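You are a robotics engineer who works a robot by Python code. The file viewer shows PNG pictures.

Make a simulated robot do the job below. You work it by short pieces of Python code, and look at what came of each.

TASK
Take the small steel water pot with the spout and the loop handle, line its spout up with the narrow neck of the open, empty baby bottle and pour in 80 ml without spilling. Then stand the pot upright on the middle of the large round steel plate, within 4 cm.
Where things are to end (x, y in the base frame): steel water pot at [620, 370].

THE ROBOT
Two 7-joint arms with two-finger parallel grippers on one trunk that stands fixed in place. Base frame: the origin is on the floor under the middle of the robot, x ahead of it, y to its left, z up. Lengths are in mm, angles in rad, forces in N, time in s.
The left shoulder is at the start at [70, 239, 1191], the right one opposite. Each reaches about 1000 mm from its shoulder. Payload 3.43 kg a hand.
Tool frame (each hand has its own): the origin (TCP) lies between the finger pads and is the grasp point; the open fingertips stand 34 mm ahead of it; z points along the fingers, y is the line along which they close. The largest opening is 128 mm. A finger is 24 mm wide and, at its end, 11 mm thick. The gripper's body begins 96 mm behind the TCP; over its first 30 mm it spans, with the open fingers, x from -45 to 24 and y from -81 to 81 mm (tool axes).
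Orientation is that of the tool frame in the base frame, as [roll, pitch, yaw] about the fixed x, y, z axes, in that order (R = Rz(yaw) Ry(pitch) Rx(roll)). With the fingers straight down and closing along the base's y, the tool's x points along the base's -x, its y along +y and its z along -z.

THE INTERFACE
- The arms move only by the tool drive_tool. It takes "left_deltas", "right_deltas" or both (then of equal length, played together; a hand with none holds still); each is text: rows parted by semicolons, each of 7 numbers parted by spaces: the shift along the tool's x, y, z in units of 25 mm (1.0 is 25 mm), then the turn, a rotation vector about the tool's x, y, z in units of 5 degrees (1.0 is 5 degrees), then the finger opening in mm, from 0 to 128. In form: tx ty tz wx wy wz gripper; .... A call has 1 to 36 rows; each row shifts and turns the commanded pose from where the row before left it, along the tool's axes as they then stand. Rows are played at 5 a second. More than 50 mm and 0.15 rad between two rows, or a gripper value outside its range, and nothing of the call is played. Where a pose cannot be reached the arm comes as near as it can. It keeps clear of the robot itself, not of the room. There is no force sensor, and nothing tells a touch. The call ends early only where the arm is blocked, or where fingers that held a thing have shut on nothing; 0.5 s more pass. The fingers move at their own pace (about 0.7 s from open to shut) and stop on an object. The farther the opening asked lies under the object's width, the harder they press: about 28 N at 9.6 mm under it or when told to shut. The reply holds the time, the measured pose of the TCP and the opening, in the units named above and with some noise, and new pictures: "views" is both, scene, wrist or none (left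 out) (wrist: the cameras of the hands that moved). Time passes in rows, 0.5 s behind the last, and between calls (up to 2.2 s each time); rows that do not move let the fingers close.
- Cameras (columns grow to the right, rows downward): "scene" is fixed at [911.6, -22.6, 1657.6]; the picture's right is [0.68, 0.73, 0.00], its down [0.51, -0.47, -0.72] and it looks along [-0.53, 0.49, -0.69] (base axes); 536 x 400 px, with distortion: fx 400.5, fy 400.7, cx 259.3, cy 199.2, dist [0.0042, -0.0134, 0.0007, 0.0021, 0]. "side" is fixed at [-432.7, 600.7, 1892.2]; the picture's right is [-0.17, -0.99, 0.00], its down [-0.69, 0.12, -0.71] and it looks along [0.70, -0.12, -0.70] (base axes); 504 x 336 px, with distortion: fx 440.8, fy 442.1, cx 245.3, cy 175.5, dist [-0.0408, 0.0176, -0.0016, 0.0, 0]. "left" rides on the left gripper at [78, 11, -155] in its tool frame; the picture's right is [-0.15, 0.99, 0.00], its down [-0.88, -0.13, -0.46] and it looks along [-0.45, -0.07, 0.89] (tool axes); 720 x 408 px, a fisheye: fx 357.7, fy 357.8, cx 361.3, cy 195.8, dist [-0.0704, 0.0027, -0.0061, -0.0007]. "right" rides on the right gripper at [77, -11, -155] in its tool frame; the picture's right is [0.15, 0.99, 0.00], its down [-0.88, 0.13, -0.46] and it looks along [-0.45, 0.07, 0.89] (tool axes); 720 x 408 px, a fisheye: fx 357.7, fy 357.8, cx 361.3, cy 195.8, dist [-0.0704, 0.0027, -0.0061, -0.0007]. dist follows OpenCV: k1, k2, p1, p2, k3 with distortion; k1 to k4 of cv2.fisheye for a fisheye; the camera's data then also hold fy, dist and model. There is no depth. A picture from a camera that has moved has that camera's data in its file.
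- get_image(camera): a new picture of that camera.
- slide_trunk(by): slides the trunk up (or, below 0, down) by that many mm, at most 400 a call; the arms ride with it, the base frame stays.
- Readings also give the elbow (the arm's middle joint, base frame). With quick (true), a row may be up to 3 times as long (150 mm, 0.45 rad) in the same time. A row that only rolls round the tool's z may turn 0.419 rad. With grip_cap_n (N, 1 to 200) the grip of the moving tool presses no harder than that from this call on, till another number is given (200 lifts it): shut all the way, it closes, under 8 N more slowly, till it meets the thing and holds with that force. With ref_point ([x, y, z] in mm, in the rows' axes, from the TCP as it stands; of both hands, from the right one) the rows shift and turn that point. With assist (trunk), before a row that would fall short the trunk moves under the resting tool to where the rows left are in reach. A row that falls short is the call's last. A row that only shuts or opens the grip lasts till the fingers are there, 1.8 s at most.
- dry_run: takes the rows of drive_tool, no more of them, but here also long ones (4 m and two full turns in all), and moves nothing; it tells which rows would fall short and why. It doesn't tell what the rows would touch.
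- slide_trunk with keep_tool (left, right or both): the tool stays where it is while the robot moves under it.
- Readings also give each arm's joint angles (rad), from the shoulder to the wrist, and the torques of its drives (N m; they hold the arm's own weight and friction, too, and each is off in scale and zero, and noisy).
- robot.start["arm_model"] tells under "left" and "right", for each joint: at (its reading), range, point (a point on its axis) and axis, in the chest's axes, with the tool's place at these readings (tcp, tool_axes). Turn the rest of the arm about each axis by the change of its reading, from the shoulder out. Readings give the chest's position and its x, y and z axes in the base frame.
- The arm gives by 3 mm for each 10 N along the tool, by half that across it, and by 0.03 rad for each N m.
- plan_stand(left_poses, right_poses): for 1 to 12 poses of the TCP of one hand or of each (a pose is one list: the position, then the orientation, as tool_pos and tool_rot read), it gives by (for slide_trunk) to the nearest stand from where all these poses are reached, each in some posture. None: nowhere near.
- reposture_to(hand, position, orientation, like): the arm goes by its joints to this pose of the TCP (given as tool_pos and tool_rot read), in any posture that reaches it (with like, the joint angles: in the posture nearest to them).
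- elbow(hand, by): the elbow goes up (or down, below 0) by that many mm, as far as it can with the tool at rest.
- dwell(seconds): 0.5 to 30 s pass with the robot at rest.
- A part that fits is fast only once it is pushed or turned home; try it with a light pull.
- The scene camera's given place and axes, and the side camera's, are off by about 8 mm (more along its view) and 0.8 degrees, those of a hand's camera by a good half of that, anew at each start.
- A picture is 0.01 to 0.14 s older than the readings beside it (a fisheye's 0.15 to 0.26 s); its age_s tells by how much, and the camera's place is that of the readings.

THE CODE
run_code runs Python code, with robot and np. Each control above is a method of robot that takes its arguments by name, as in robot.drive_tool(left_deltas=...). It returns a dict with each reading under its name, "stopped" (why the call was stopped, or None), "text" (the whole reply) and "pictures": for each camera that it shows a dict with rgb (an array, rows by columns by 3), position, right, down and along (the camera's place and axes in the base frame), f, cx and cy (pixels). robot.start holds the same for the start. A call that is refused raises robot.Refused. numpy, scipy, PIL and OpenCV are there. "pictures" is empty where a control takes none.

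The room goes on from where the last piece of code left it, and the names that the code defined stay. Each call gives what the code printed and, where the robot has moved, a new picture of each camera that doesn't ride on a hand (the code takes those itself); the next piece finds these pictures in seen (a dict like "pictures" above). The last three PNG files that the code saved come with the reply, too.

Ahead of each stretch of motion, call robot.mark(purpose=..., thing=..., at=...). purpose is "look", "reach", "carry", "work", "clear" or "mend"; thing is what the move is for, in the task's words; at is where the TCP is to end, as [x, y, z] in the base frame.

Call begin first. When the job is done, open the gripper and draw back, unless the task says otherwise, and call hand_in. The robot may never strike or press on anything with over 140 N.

Request:
begin()

```text
The code runs in /workdir/runs/start0.
clock: 0.0
left_tool_pos: [440.5, 608.3, 1212.1]
left_tool_rot: [-3.14, -0.003, -3.14]
left_gripper_width: 128.0
left_joint angles: [-0.007, 2.039, 0.19, 1.62, 2.051, -1.709, 0.131]
left_joint torques: [13.32, 17.94, 6.26, -4.7, -0.05, -0.26, 0.42]
left_elbow: [104.4, 620.5, 1388.4]
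right_tool_pos: [517.7, 77.4, 1239.4]
right_tool_rot: [-3.142, 0.0, 3.141]
right_gripper_width: 127.7
right_joint angles: [2.037, 0.093, -1.412, 1.475, -1.119, 1.794, -1.669]
right_joint torques: [23.58, 3.68, 6.9, -4.52, 0.4, 0.29, 0.07]
right_elbow: [451.0, -247.9, 1388.2]
trunk travel left (down, up): [-671.0, 269.0]
chest position: [3.9, 2.6, 1191.9]
chest axes: [[1.0, 0.0, -0.0033], [0.0, 1.0, -0.0023], [0.0033, 0.0023, 1.0]]
at 0 s; pictures: scene, side
```

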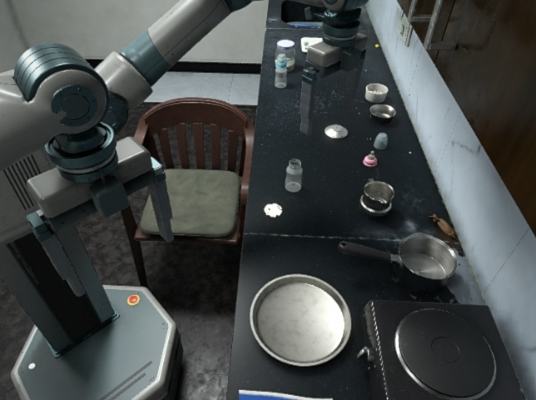

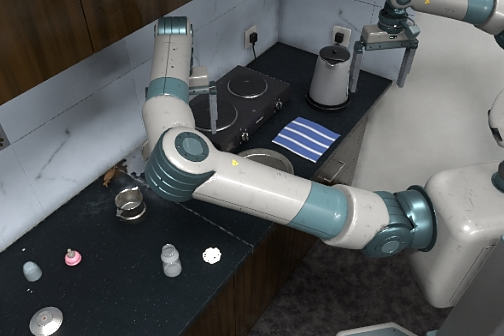

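```python
import cv2, json
from PIL import Image
print(robot.start.keys())
print(robot.start['arm_model'])
P0={}
for c in ['scene','side','left','right']:
    r=robot.get_image(camera=c)
    p=r['pictures'][c]; P0[c]=p
    print(c,{k:v for k,v in p.items() if k!='rgb'},p['rgb'].shape)
def save(p,name,s=2,box=None):
    im=Image.fromarray(p['rgb'] if isinstance(p,dict) else p)
    if box: im=im.crop(box)
    im=im.resize((int(im.width*s),int(im.height*s)),Image.BICUBIC); im.save(name)
save(P0['left'],'l.png',2);save(P0['right'],'r.png',2);save(P0['scene'],'s.png',3)
```

```text
dict_keys(['stopped', 'text', 'clock', 'left_tool_pos', 'left_tool_rot', 'left_gripper_width', 'left_joint angles', 'left_joint torques', 'left_elbow', 'right_tool_pos', 'right_tool_rot', 'right_gripper_width', 'right_joint angles', 'right_joint torques', 'right_elbow', 'trunk travel left (down, up)', 'chest position', 'chest axes', 'pictures', 'arm_model'])
{'left': {'at': [-0.0075, 2.03907, 0.19042, 1.62036, 2.05076, -1.70815, 0.13107], 'range': [[-1.15192, 2.96706], [-0.40143, 2.56563], [-2.56563, 2.56563], [0.03491, 2.51327], [-2.86234, 2.86234], [-2.00713, 2.00713], [-3.00197, 3.00197]], 'point': [[66.1, 160.5, 0.9], [66.1, 236.7, 1.1], [66.4, 351.2, 59.4], [99.0, 615.7, 200.7], [206.4, 630.7, 231.0], [431.0, 601.0, 263.5], [431.3, 601.2, 208.5]], 'axis': [[0.0, -1.0, -0.0023], [1.0, 0.0, -0.0043], [-0.0019, -0.8913, -0.4533], [0.1854, 0.4452, -0.8761], [-0.9814, 0.1298, -0.1417], [-0.1305, -0.9914, -0.0043], [-0.0054, -0.0037, 1.0]], 'slides': [False, False, False, False, False, False, False], 'tcp': [432.3, 601.8, 27.5], 'tool_axes': [[-1.0, -0.0002, -0.0054], [-0.0002, 1.0, 0.0037], [0.0054, 0.0037, -1.0]]}, 'right': {'at': [2.0368, 0.0918, -1.41267, 1.47463, -1.11876, 1.79437, -1.66853],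 'range': [[-1.15192, 2.96706], [-0.40143, 2.56563], [-2.56563, 2.56563], [0.03491, 2.51327], [-2.86234, 2.86234], [-2.00713, 2.00713], [-3.00197, 3.00197]], 'point': [[66.1, -166.0, 0.2], [66.1, -242.2, 0.0], [180.3, -254.1, 57.9], [446.9, -249.8, 198.8], [486.0, -151.5, 237.2], [507.6, 70.4, 288.9], [508.0, 70.6, 233.9]], 'axis': [[0.0, -1.0, -0.0023], [0.4522, 0.0021, -0.8919], [0.8882, -0.0927, 0.4501], [-0.4594, -0.1588, 0.8739], [0.0947, 0.9695, 0.226], [-0.9951, 0.0985, -0.0055], [0.0059, 0.0038, -1.0]], 'slides': [False, False, False, False, False, False, False], 'tcp': [509.0, 71.3, 52.9], 'tool_axes': [[-1.0, 0.001, -0.0059], [0.0009, 1.0, 0.0038], [0.0059, 0.0038, -1.0]]}}
scene {'position': array([ 911.6,  -22.6, 1657.6]), 'right': array([0.6781, 0.735 , 0.    ]), 'down': array([ 0.5092, -0.4698, -0.7211]), 'along': array([-0.53  ,  0.489 , -0.6928]), 'f': 400.5, 'cx': 259.3, 'cy': 199.2, 'fy': 400.7, 'dist': array([ 0.0042, -0.0134,  0.0007,  0.0021,  0.    ]), 'model': 'radial', 'age_s': 0.023} (400, 536, 3)
side {'position': array([-432.7,  600.7, 1892.2]), 'right': array([-0.1659, -0.9861,  0.    ]), 'down': array([-0.6926,  0.1165, -0.7118]), 'along': array([ 0.7019, -0.1181, -0.7024]), 'f': 440.8, 'cx': 245.3, 'cy': 175.5, 'fy': 442.1, 'dist': array([-0.0408,  0.0176, -0.0016,  0.    ,  0.    ]), 'model': 'radial', 'age_s': 0.047} (336, 504, 3)
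left {'position': array([ 363.8,  619.1, 1367.6]), 'right': array([ 0.1468,  0.9892, -0.0016]), 'down': array([ 0.8809, -0.13  ,  0.4552]), 'along': array([ 0.45  , -0.0683, -0.8904]), 'f': 357.7, 'cx': 361.3, 'cy': 195.8, 'fy': 357.8, 'dist': array([-0.0704,  0.0027, -0.0061, -0.0007]), 'model': 'fisheye', 'age_s': 0.187} (408, 720, 3)
right {'position': array([ 440.4,   65.4, 1395.3]), 'right': array([-0.1449,  0.9895, -0.0013]), 'down': array([0.881 , 0.1296, 0.455 ]), 'along': array([ 0.4504,  0.0647, -0.8905]), 'f': 357.7, 'cx': 361.3, 'cy': 195.8, 'fy': 357.8, 'dist': array([-0.0704,  0.0027, -0.0061, -0.0007]), 'model': 'fisheye', 'age_s': 0.23} (408, 720, 3)
at 0 s; pictures: l.png, r.png, s.png
```

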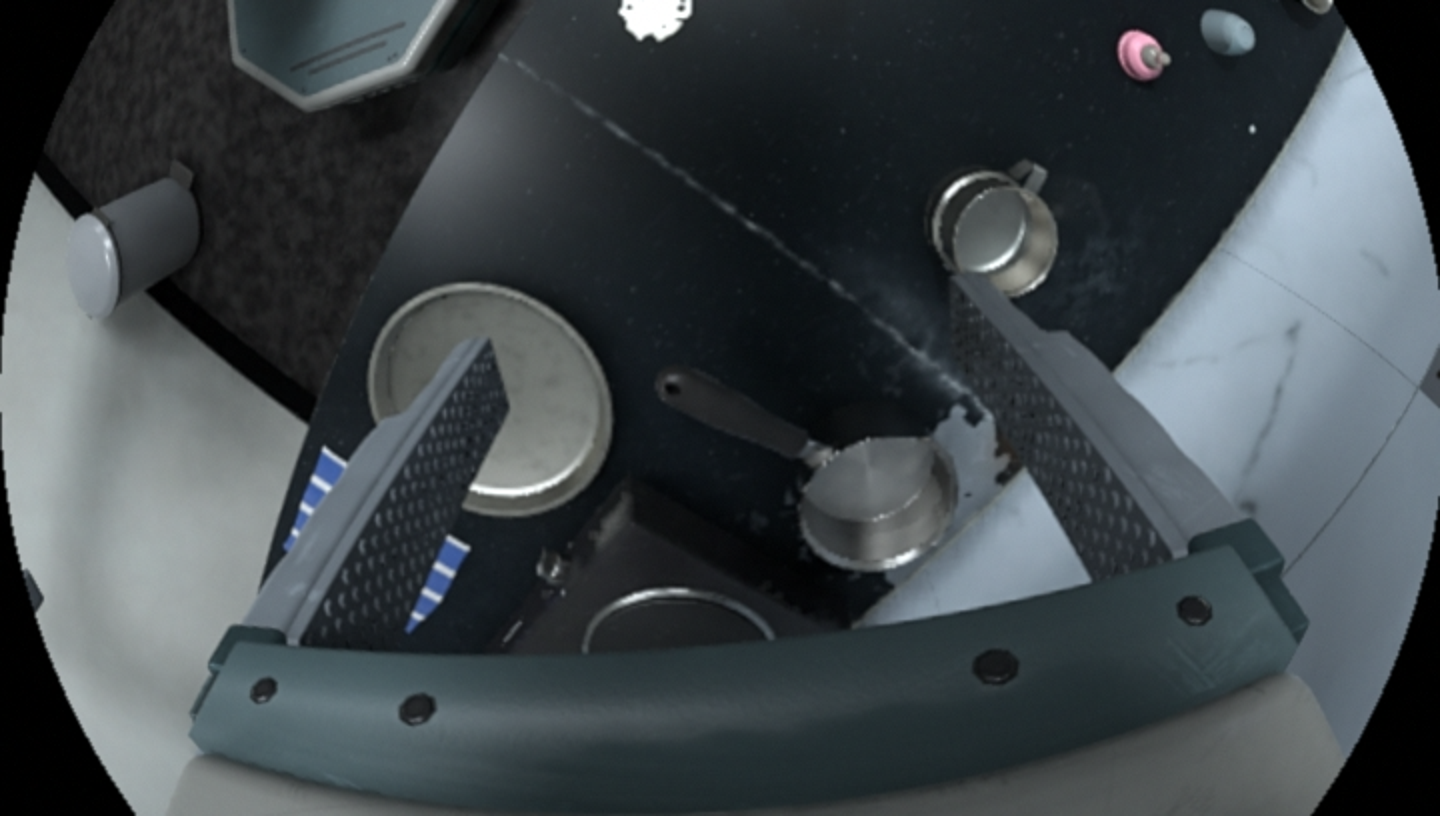

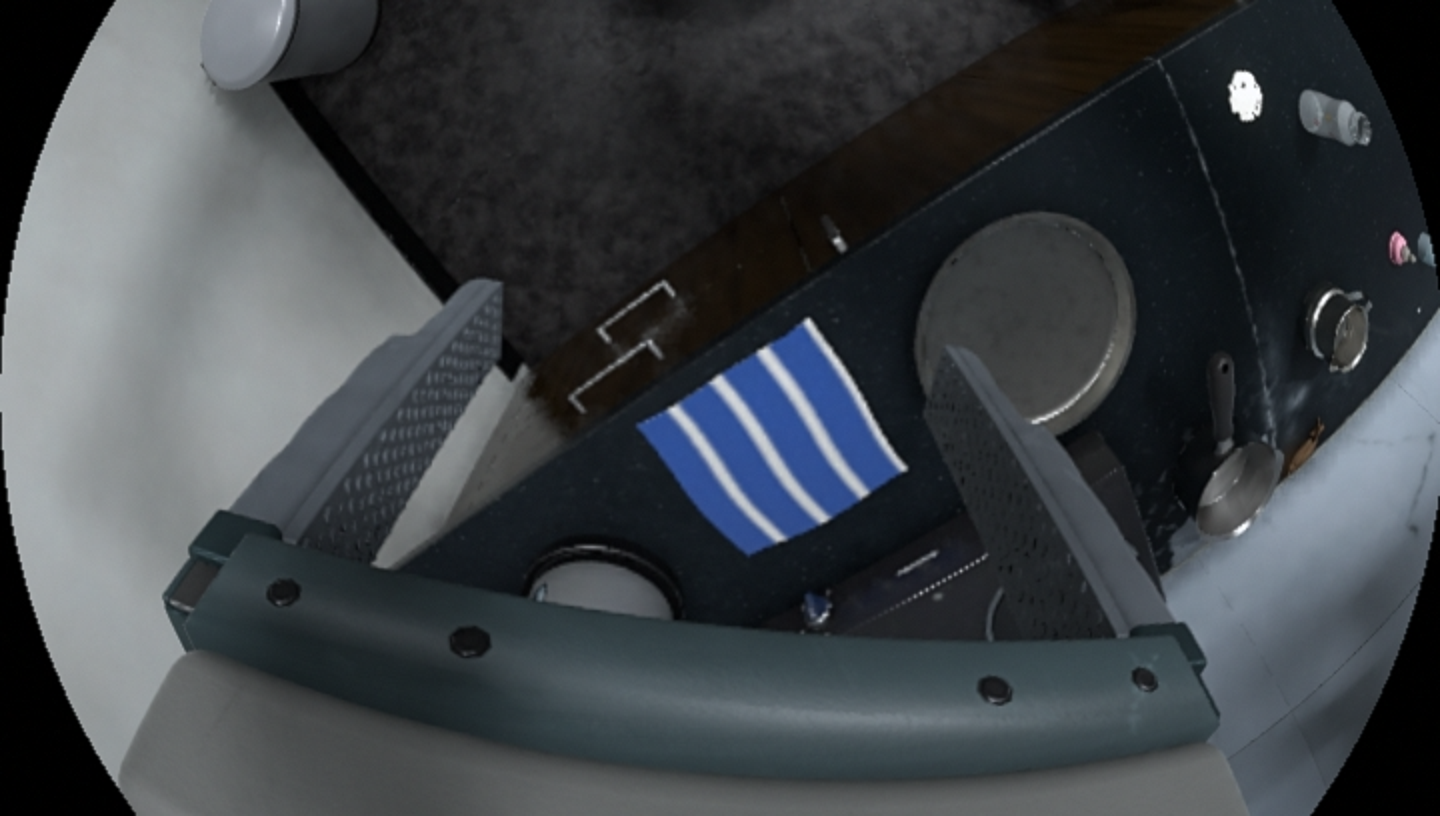

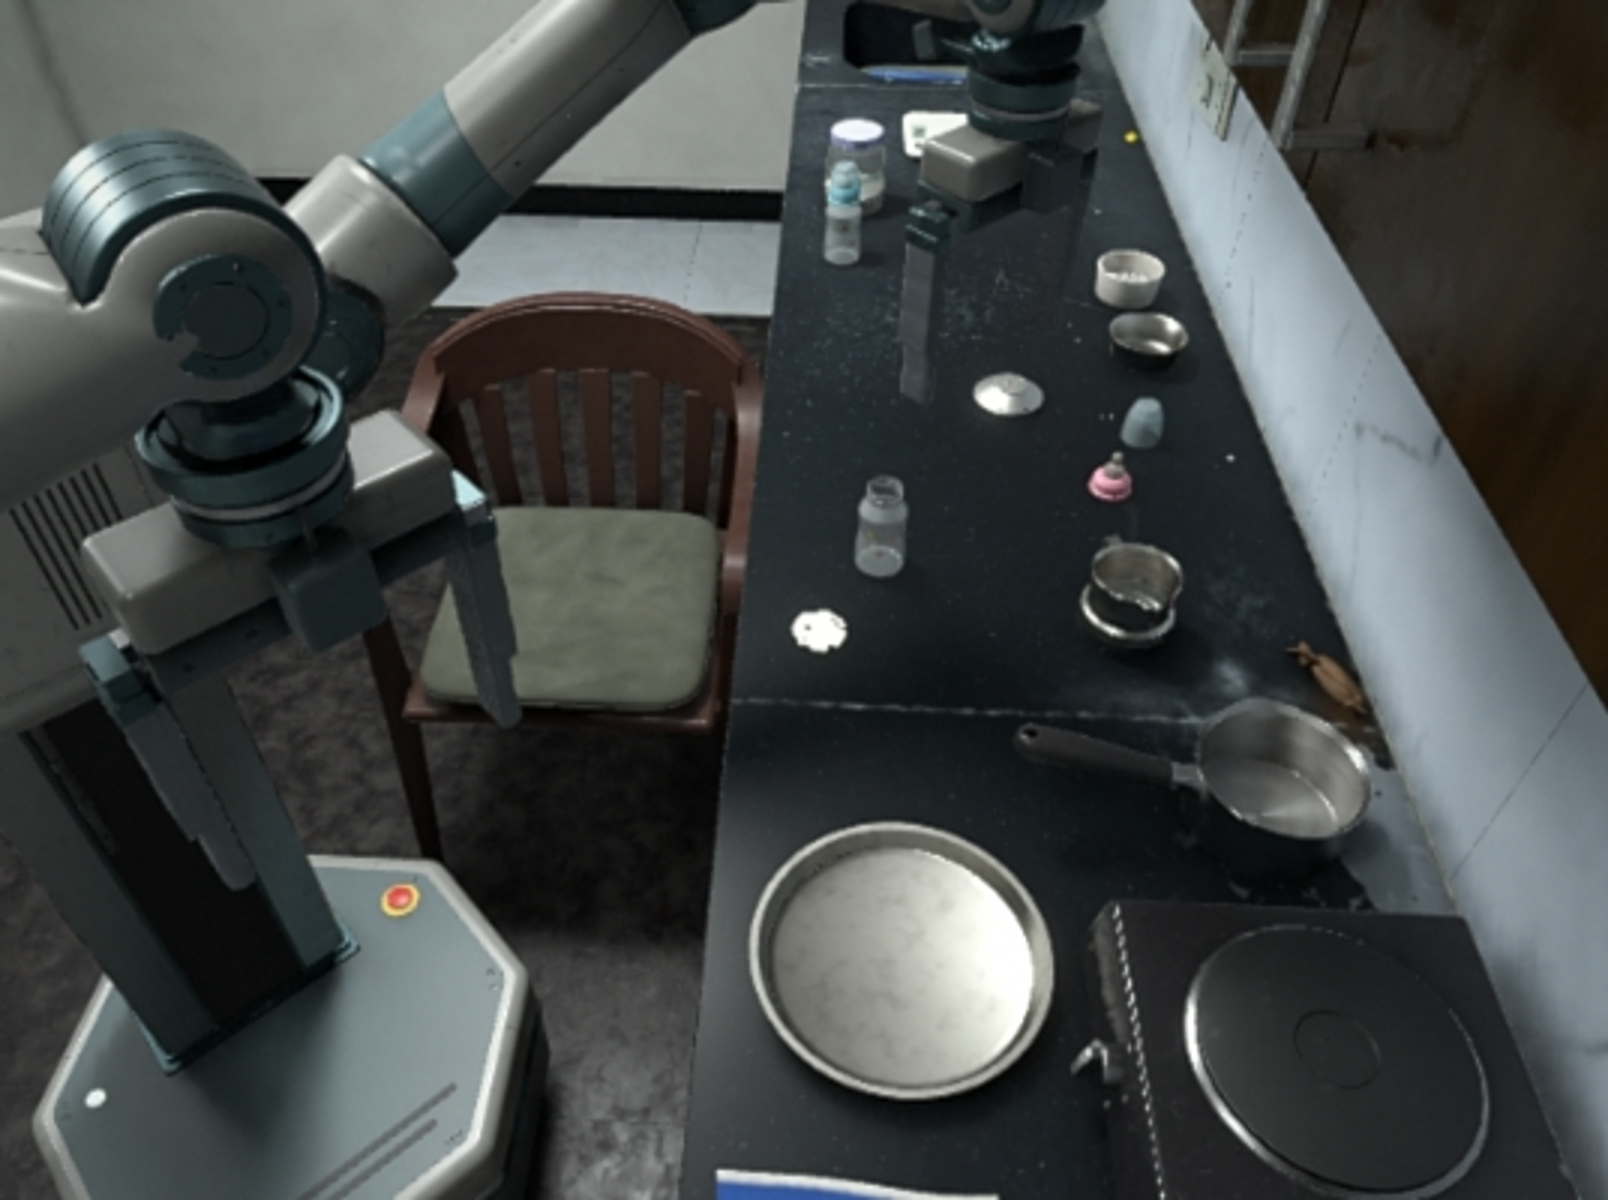

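```python
from scipy.spatial.transform import Rotation as Rot
from scipy.optimize import least_squares
def Kmat(p): return np.array([[p['f'],0,p['cx']],[0,p['fy'],p['cy']],[0,0,1.]])
def Rc(p):
    M=np.array([p['right'],p['down'],p['along']]).T
    u,s,vt=np.linalg.svd(M); return u@vt
def ray(p,uv):
    uv=np.array(uv,float).reshape(-1,1,2)
    if p['model']=='fisheye':
        xd=(uv[:,0,0]-p['cx'])/p['f']; yd=(uv[:,0,1]-p['cy'])/p['fy']
        td=np.hypot(xd,yd); th=td.copy(); k=p['dist']
        for _ in range(30):
            th=td/(1+k[0]*th**2+k[1]*th**4+k[2]*th**6+k[3]*th**8)
        s=np.sin(th)/np.maximum(td,1e-9)
        d=np.c_[xd*s,yd*s,np.cos(th)]
    else:
        n=cv2.undistortPoints(uv,Kmat(p),np.array(p['dist'])).reshape(-1,2)
        d=np.c_[n,np.ones(len(n))]
    d=d@Rc(p).T; d/=np.linalg.norm(d,axis=1)[:,None]
    return d if len(d)>1 else d[0]
def proj(p,X):
    X=np.atleast_2d(np.array(X,float)); c=(X-p['position'])@Rc(p)
    if p['model']=='fisheye':
        r=np.hypot(c[:,0],c[:,1]); th=np.arctan2(r,c[:,2]); k=p['dist']
        td=th*(1+k[0]*th**2+k[1]*th**4+k[2]*th**6+k[3]*th**8)
        s=td/np.maximum(r,1e-9)
        o=np.c_[p['f']*c[:,0]*s+p['cx'],p['fy']*c[:,1]*s+p['cy']]
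    else:
        o=cv2.projectPoints(c.reshape(-1,1,3),np.zeros(3),np.zeros(3),Kmat(p),np.array(p['dist']))[0].reshape(-1,2)
    return o
def onz(p,uv,z):
    d=np.atleast_2d(ray(p,uv)); t=(z-p['position'][2])/d[:,2]
    o=p['position']+d*t[:,None]
    return o if len(o)>1 else o[0]
def tri(obs):
    A=np.zeros((3,3));b=np.zeros(3)
    for p,uv in obs:
        d=ray(p,uv);M=np.eye(3)-np.outer(d,d);A+=M;b+=M@p['position']
    X=np.linalg.solve(A,b)
    return X,[np.round(proj(p,X)[0]-uv,1) for p,uv in obs]
def avg(c,n=8):
    ps=[robot.get_image(camera=c)['pictures'][c] for _ in range(n)]
    p=dict(ps[-1]); p['rgb']=np.mean([q['rgb'].astype(float) for q in ps],0).round().astype(np.uint8)
    for k in ['position','right','down','along']: p[k]=np.mean([q[k] for q in ps],0)
    return p
def crop(p,box,s=10,gamma=1.0,pts=None,grid=10):
    x0,y0,x1,y1=box
    im=p['rgb'][y0:y1,x0:x1].astype(float)/255
    im=(np.clip(im,0,1)**gamma*255).astype(np.uint8)
    im=cv2.resize(im,None,fx=s,fy=s,interpolation=cv2.INTER_CUBIC)
    if pts is not None:
        for q in np.atleast_2d(pts):
            cv2.circle(im,(int(round((q[0]-x0+.5)*s-.5)),int(round((q[1]-y0+.5)*s-.5))),1,(255,0,0),-1)
    if grid:
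        for x in range((x0//grid+1)*grid,x1,grid):
            X=int((x-x0+.5)*s); cv2.line(im,(X,0),(X,8),(255,255,0),1); cv2.putText(im,str(x),(X-12,22),0,0.4,(255,255,0),1)
        for y in range((y0//grid+1)*grid,y1,grid):
            Y=int((y-y0+.5)*s); cv2.line(im,(0,Y),(8,Y),(255,255,0),1); cv2.putText(im,str(y),(10,Y+4),0,0.4,(255,255,0),1)
    return im
def hs(ims):
    h=max(i.shape[0] for i in ims)
    return np.hstack([np.pad(i,((0,h-i.shape[0]),(0,4),(0,0))) for i in ims])
def sv(im,name): Image.fromarray(im).save(name)
A0={c:avg(c) for c in ['scene','side','left','right']}
print(robot.get_image(camera='left')['text'])
sv(hs([crop(A0['scene'],(350,165,410,225),12,.7),crop(A0['side'],(100,175,160,235),12,.7)]),'a.png')
sv(hs([crop(A0['left'],(450,70,540,160),8,.7),crop(A0['right'],(640,135,700,195),12,.7)]),'b.png')
sv(hs([crop(A0['scene'],(275,150,315,200),12,.7),crop(A0['side'],(150,235,190,285),12,.7),crop(A0['right'],(643,35,693,85),12,.7)]),'c.png')
```

```text
taken
at 0 s; pictures: a.png, b.png, c.png
```

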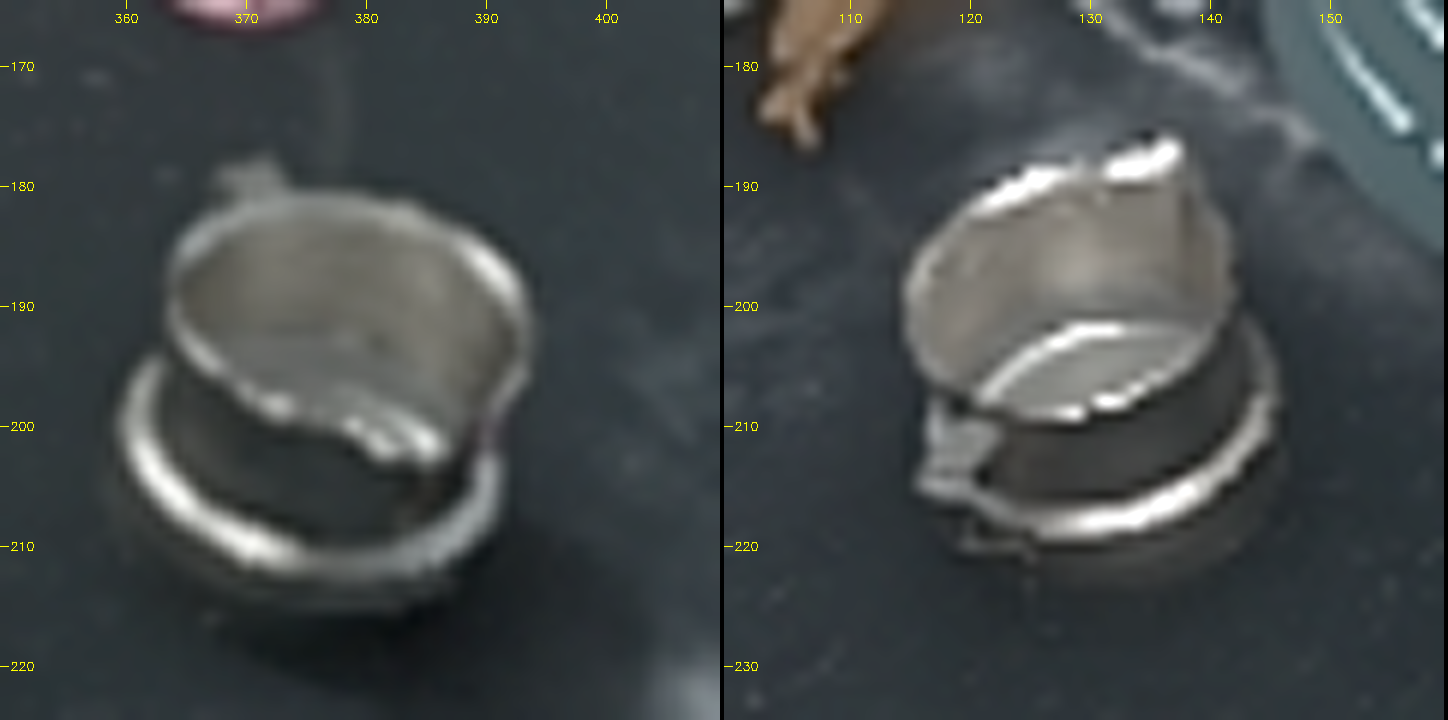

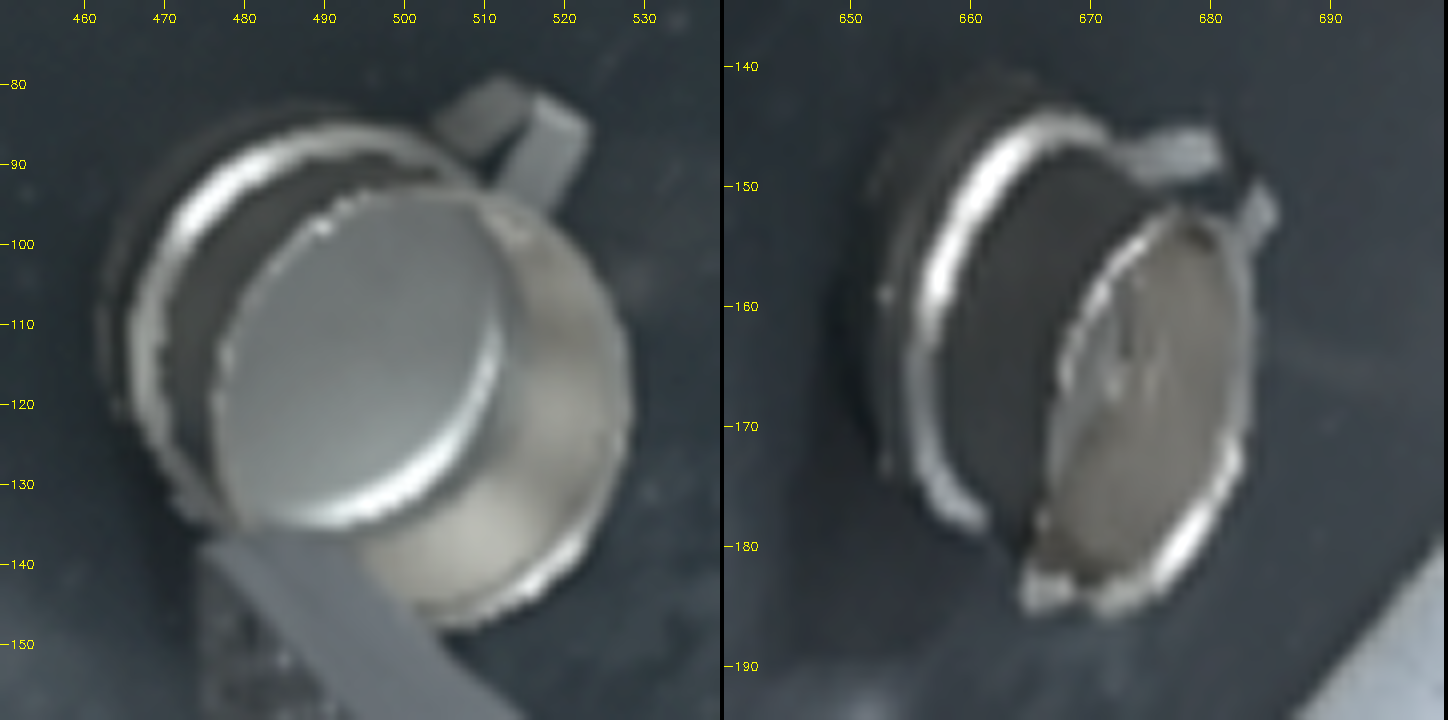

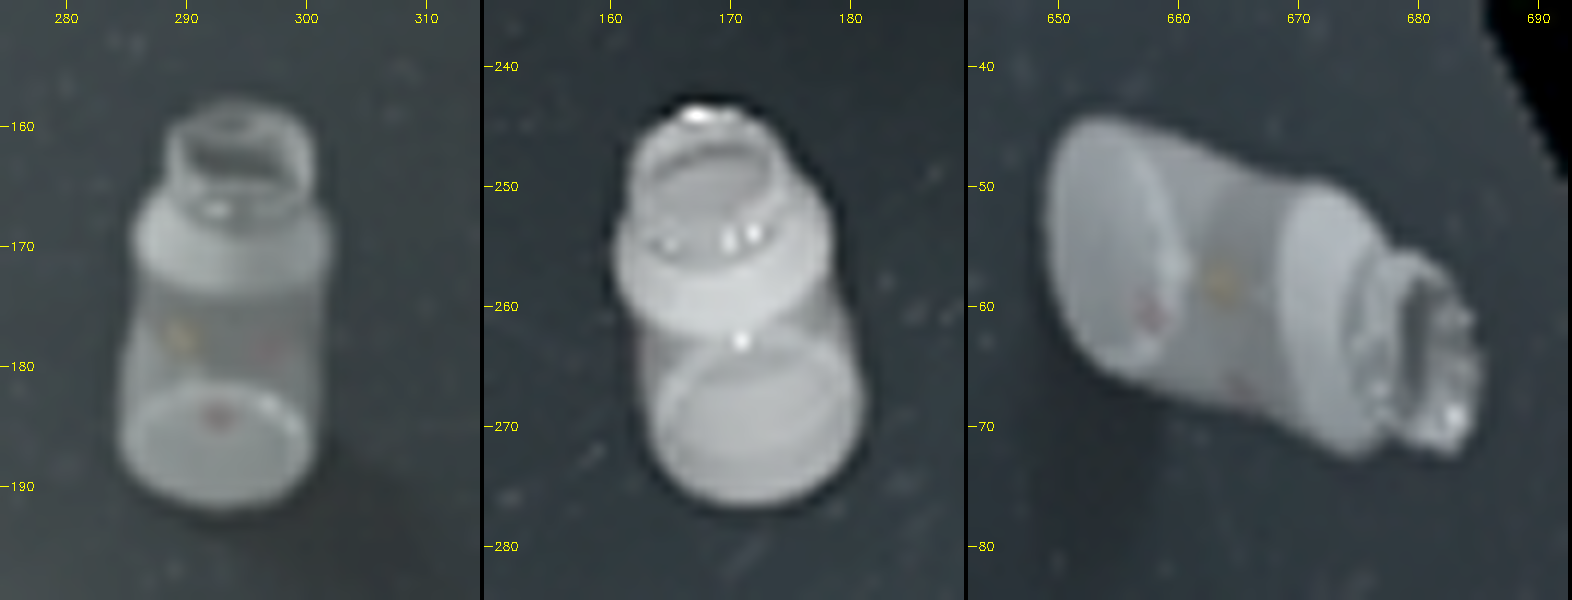

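```python
S,D,L,R_=A0['scene'],A0['side'],A0['left'],A0['right']
print('bottle base',tri([(S,(292.6,186.5)),(D,(172,269.3)),(R_,(654.7,55))]))
print('bottle top',tri([(S,(294.5,162)),(D,(168,248.5)),(R_,(681,64))]))
print('rim c',tri([(S,(378.6,190.6)),(D,(128,199)),(L,(502.5,120)),(R_,(675,168.5))]))
print('spout',tri([(S,(385,202.8)),(D,(137,186.5)),(R_,(665,184.8))]))
print('handle top end',tri([(S,(370,178.5)),(D,(117.5,215)),(L,(520,83.5)),(R_,(684.8,150.8))]))
sv(crop(S,(0,0,536,400),3,.6,grid=20),'a.png')
sv(crop(D,(0,0,504,336),3,.6,grid=20),'b.png')
sv(crop(L,(160,0,720,330),3,.6,grid=20),'c.png')
```

```text
bottle base (array([294.8196828 , 689.43039463, 822.86412422]), [array([ 0.3, -2.2]), array([0.2, 0.3]), array([-2.1,  0.5])])
bottle top (array([295.244985  , 688.23194429, 920.99835677]), [array([ 0.2, -2.3]), array([0.3, 0.5]), array([-1.9,  0.7])])
rim c (array([519.45456431, 804.27229938, 889.67574165]), [array([ 0.6, -3.4]), array([0.4, 1.9]), array([-0.4,  4.6]), array([-1.9, -0.7])])
spout (array([566.02971946, 773.17495695, 895.15636668]), [array([ 2.2, -3.6]), array([1.4, 1.1]), array([-2.4, -0.1])])
handle top end (array([467.11506196, 836.99994569, 883.41999688]), [array([ 0.5, -3.5]), array([-0.1,  1.5]), array([-1.1,  4.9]), array([-1.8, -1.3])])
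at 0 s; pictures: a.png, b.png, c.png
```

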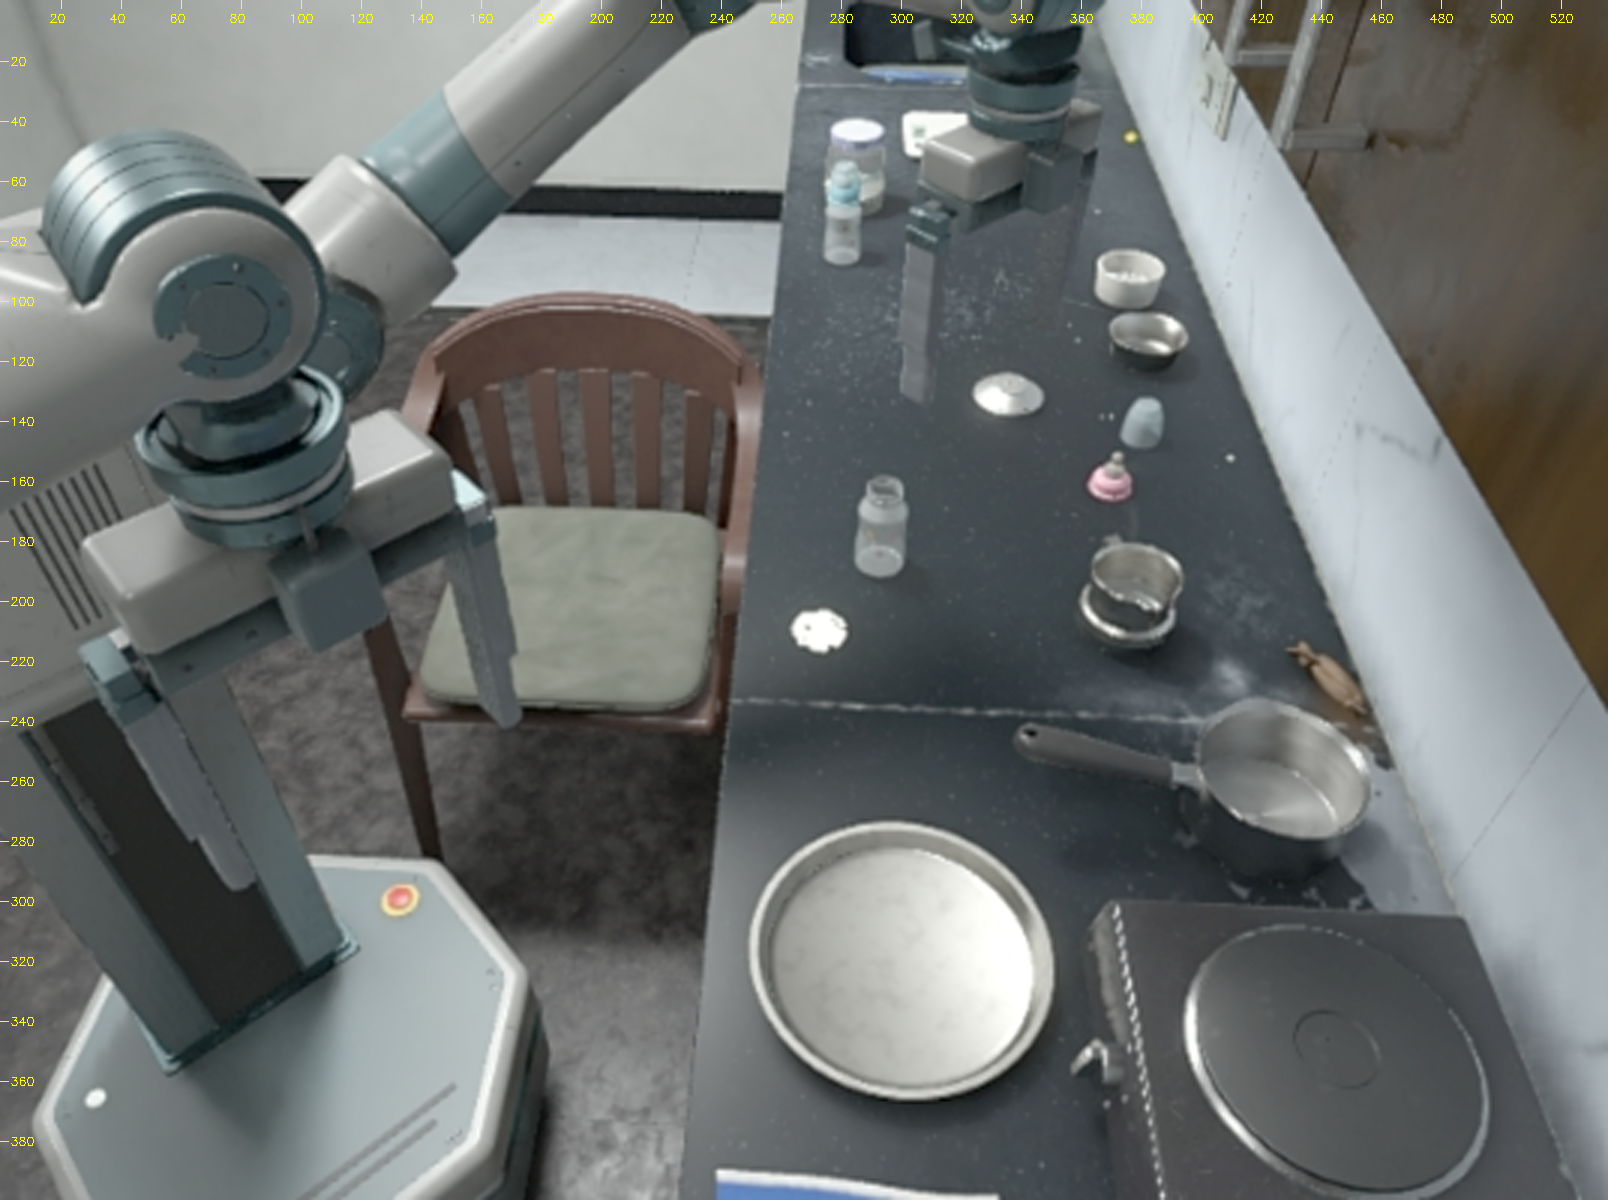

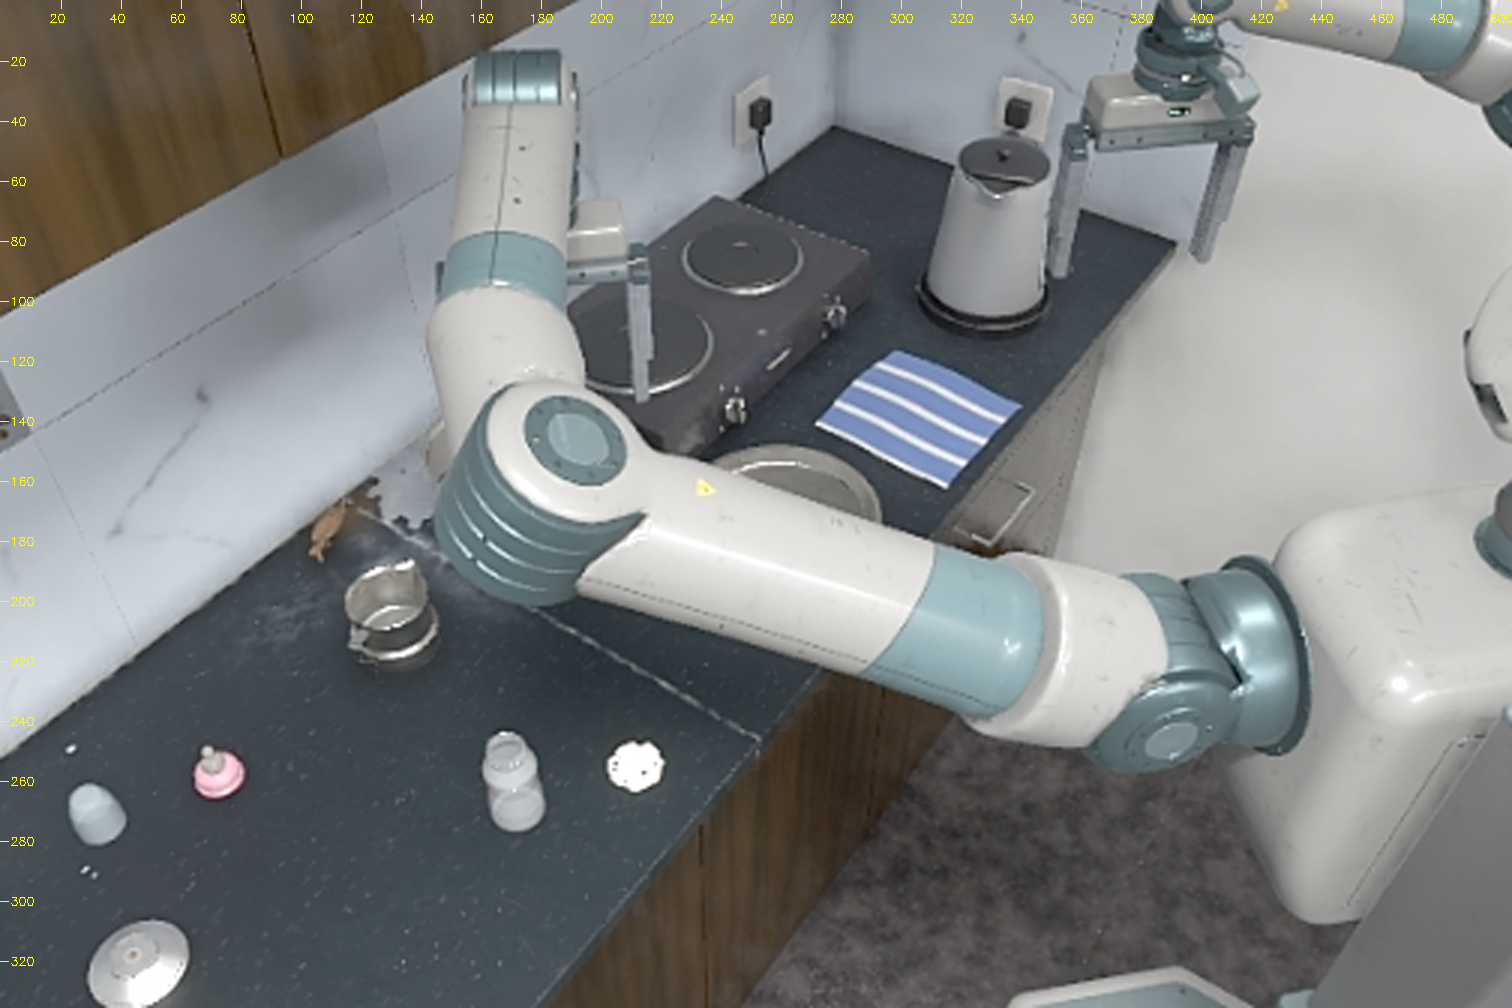

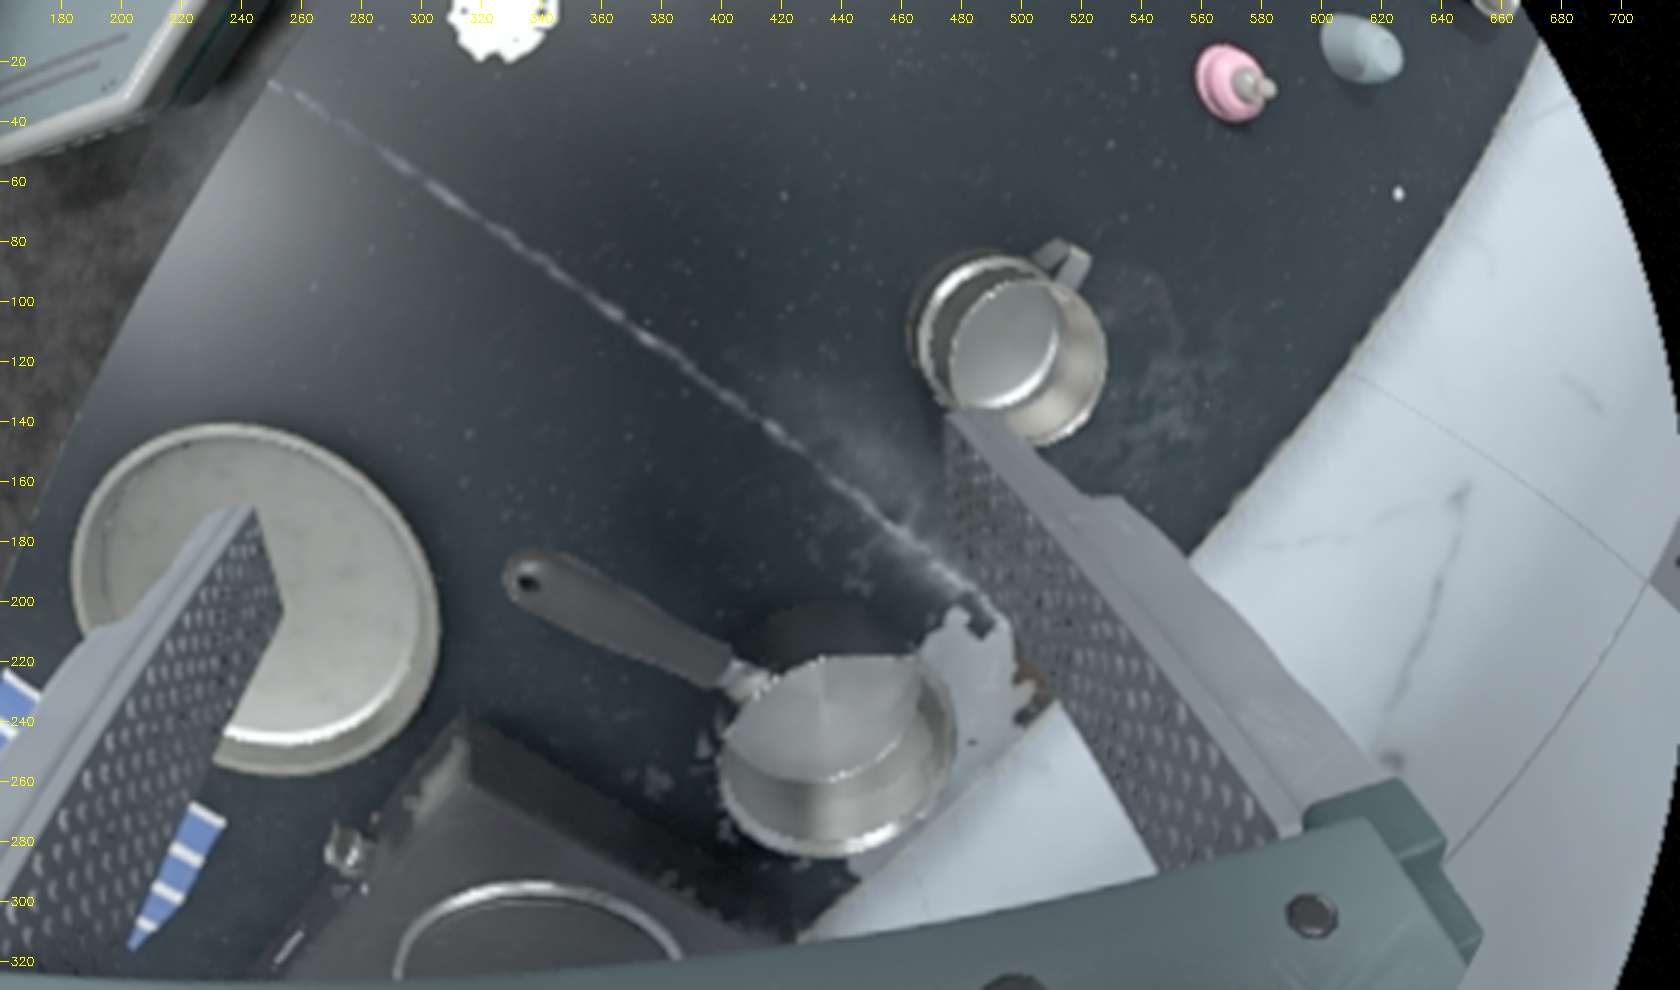

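```python
feat={
'speck':{'scene':(409.7,152.2),'side':(23,249),'left':(625.6,64),'right':(709,155)},
'seam':{'scene':(244.5,233),'side':(252.5,246),'left':(249.5,27),'right':(579,30)},
'hole':{'scene':(343,245),'left':(335.5,193.5),'right':(611.5,184)},
'teat':{'scene':(372,152),'side':(68.7,250),'left':(582.5,29.3),'right':(707,129)},
'tw1':{'scene':(239,390),'side':(315.5,162),'left':(162,223.5),'right':(404,159)},
'tw2':{'side':(272,141),'left':(235,273),'right':(453,234)},
'tw3':{'side':(298,116.5),'left':(203.5,315.5),'right':(375,277)},
'tw4':{'side':(340,135),'right':(319,212)},
'doily':{'scene':(272.7,209.7),'side':(211.5,255),'right':(622,48)},
}
def patch(p,uv,h=10,s=9,g=.6,lab=''):
    im=np.pad(p['rgb'],((40,40),(40,40),(0,0)))
    x,y=int(round(uv[0])),int(round(uv[1]))
    c=crop({'rgb':im},(x-h+40,y-h+40,x+h+41,y+h+41),s,g,grid=0)
    q=(int((uv[0]-x+h+.5)*s),int((uv[1]-y+h+.5)*s))
    cv2.drawMarker(c,q,(255,0,0),cv2.MARKER_CROSS,8,1)
    cv2.putText(c,lab,(2,12),0,.4,(255,255,0),1)
    return c
def sheet(items,n=8,**k):
    ims=[patch(p,uv,lab=l,**k) for p,uv,l in items]
    while len(ims)%n: ims.append(np.zeros_like(ims[0]))
    return np.vstack([np.hstack(ims[i:i+n]) for i in range(0,len(ims),n)])
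sv(sheet([(A0[c],uv,f'{k} {c} {uv}') for k,v in feat.items() for c,uv in v.items()]),'a.png')
def pose(r,h): return np.array(r[h+'_tool_pos']),Rot.from_euler('xyz',r[h+'_tool_rot']).as_matrix()
def fingerpts(r,h):
    t,Rm=pose(r,h); w=r[h+'_gripper_width']/2
    pts=[[x,sy*(w+dy),34] for x in(-12,12) for sy in (-1,1) for dy in (0,11)]
    return t+np.array(pts)@Rm.T
st=robot.start
sv(hs([crop(D,(340,30,425,100),10,.8,proj(D,fingerpts(st,'right'))),crop(D,(190,75,240,145),10,.8,proj(D,fingerpts(st,'left')))]),'b.png')
sv(hs([crop(S,(40,190,190,310),7,.6,proj(S,fingerpts(st,'right'))),crop(S,(290,55,370,145),7,.6,proj(S,fingerpts(st,'left')))]),'c.png')
```

```text
at 0 s; pictures: a.png, b.png, c.png
```

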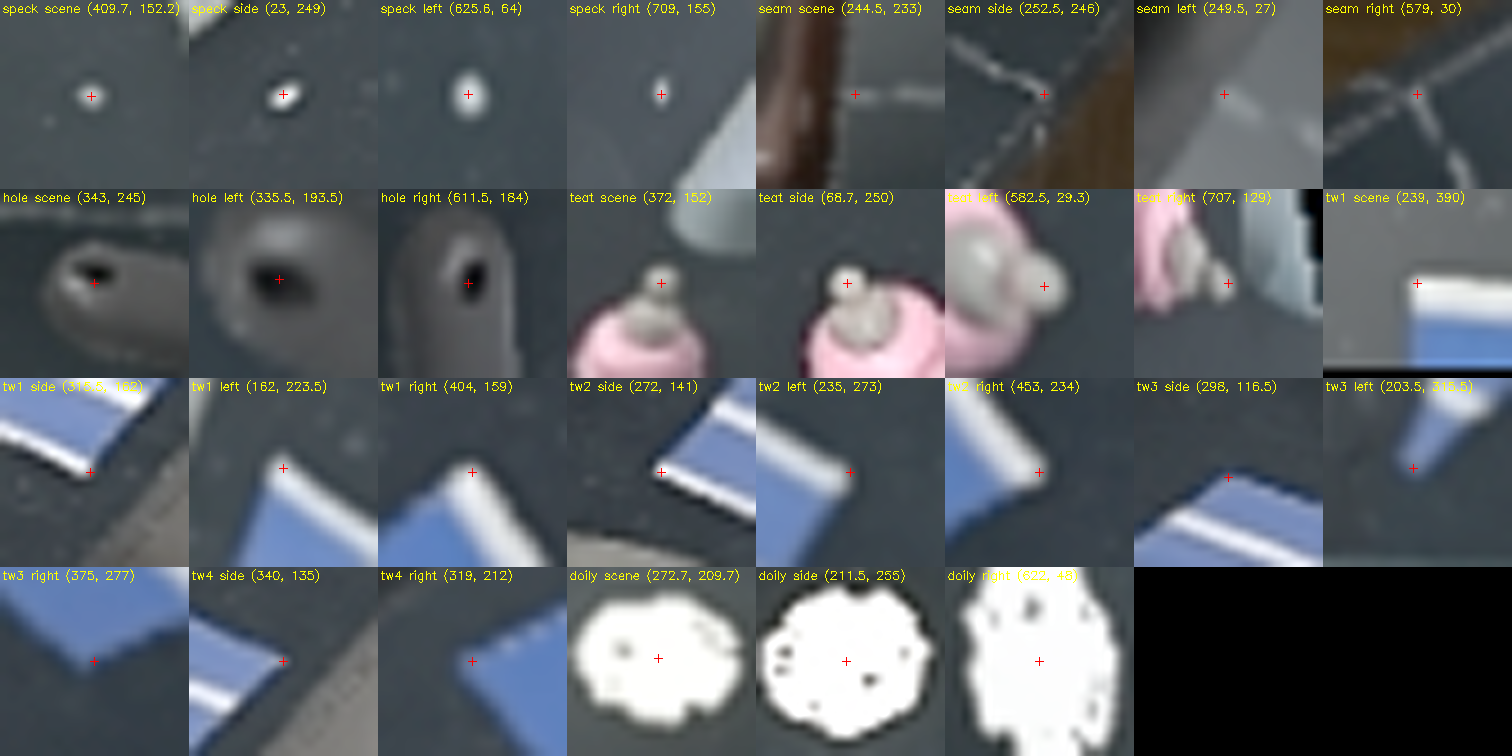

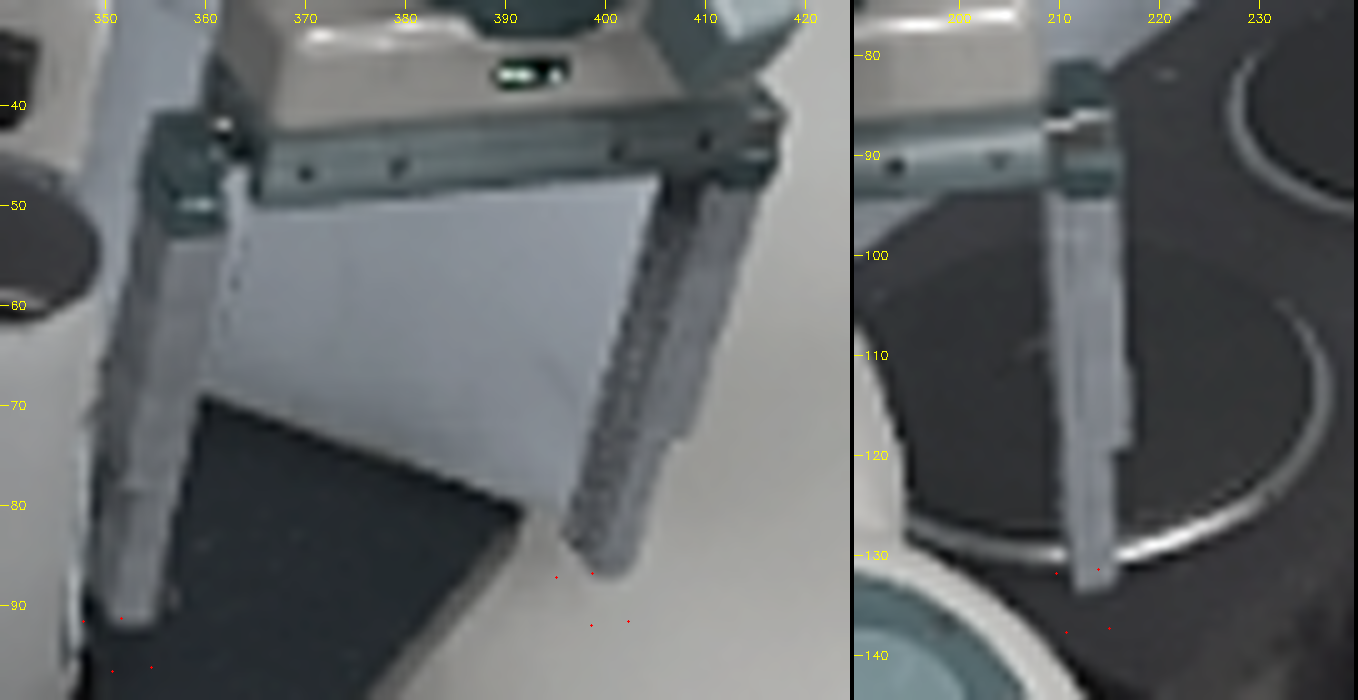

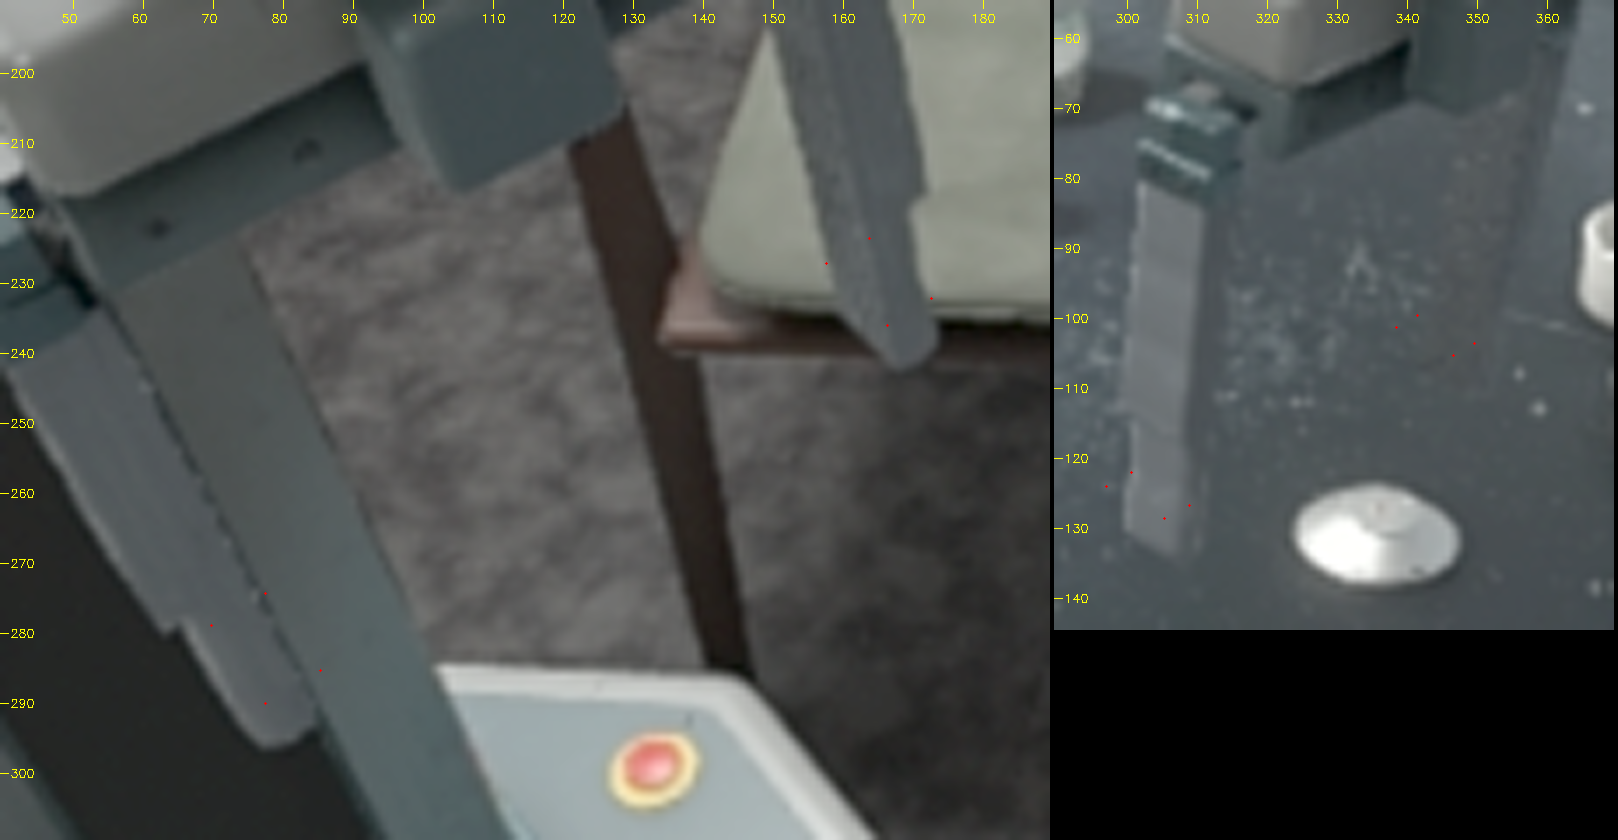

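```python
def fl(r,h):
    t,Rm=pose(r,h); w=r[h+'_gripper_width']/2
    pts=[[x,sy*(w+dy),z] for x in(-12,12) for sy in (-1,1) for dy in (0,) for z in range(34,-96,-4)]+[[12,sy*(w+11),34] for sy in(-1,1)]
    return t+np.array(pts)@Rm.T
sv(hs([crop(L,(170,155,270,255),8,.6,proj(L,fl(st,'left'))),crop(L,(460,120,560,220),8,.6,proj(L,fl(st,'left')))]),'a.png')
sv(hs([crop(R_,(170,125,270,225),8,.6,proj(R_,fl(st,'right'))),crop(R_,(450,160,550,260),8,.6,proj(R_,fl(st,'right')))]),'b.png')
```

```text
at 0 s; pictures: a.png, b.png
```

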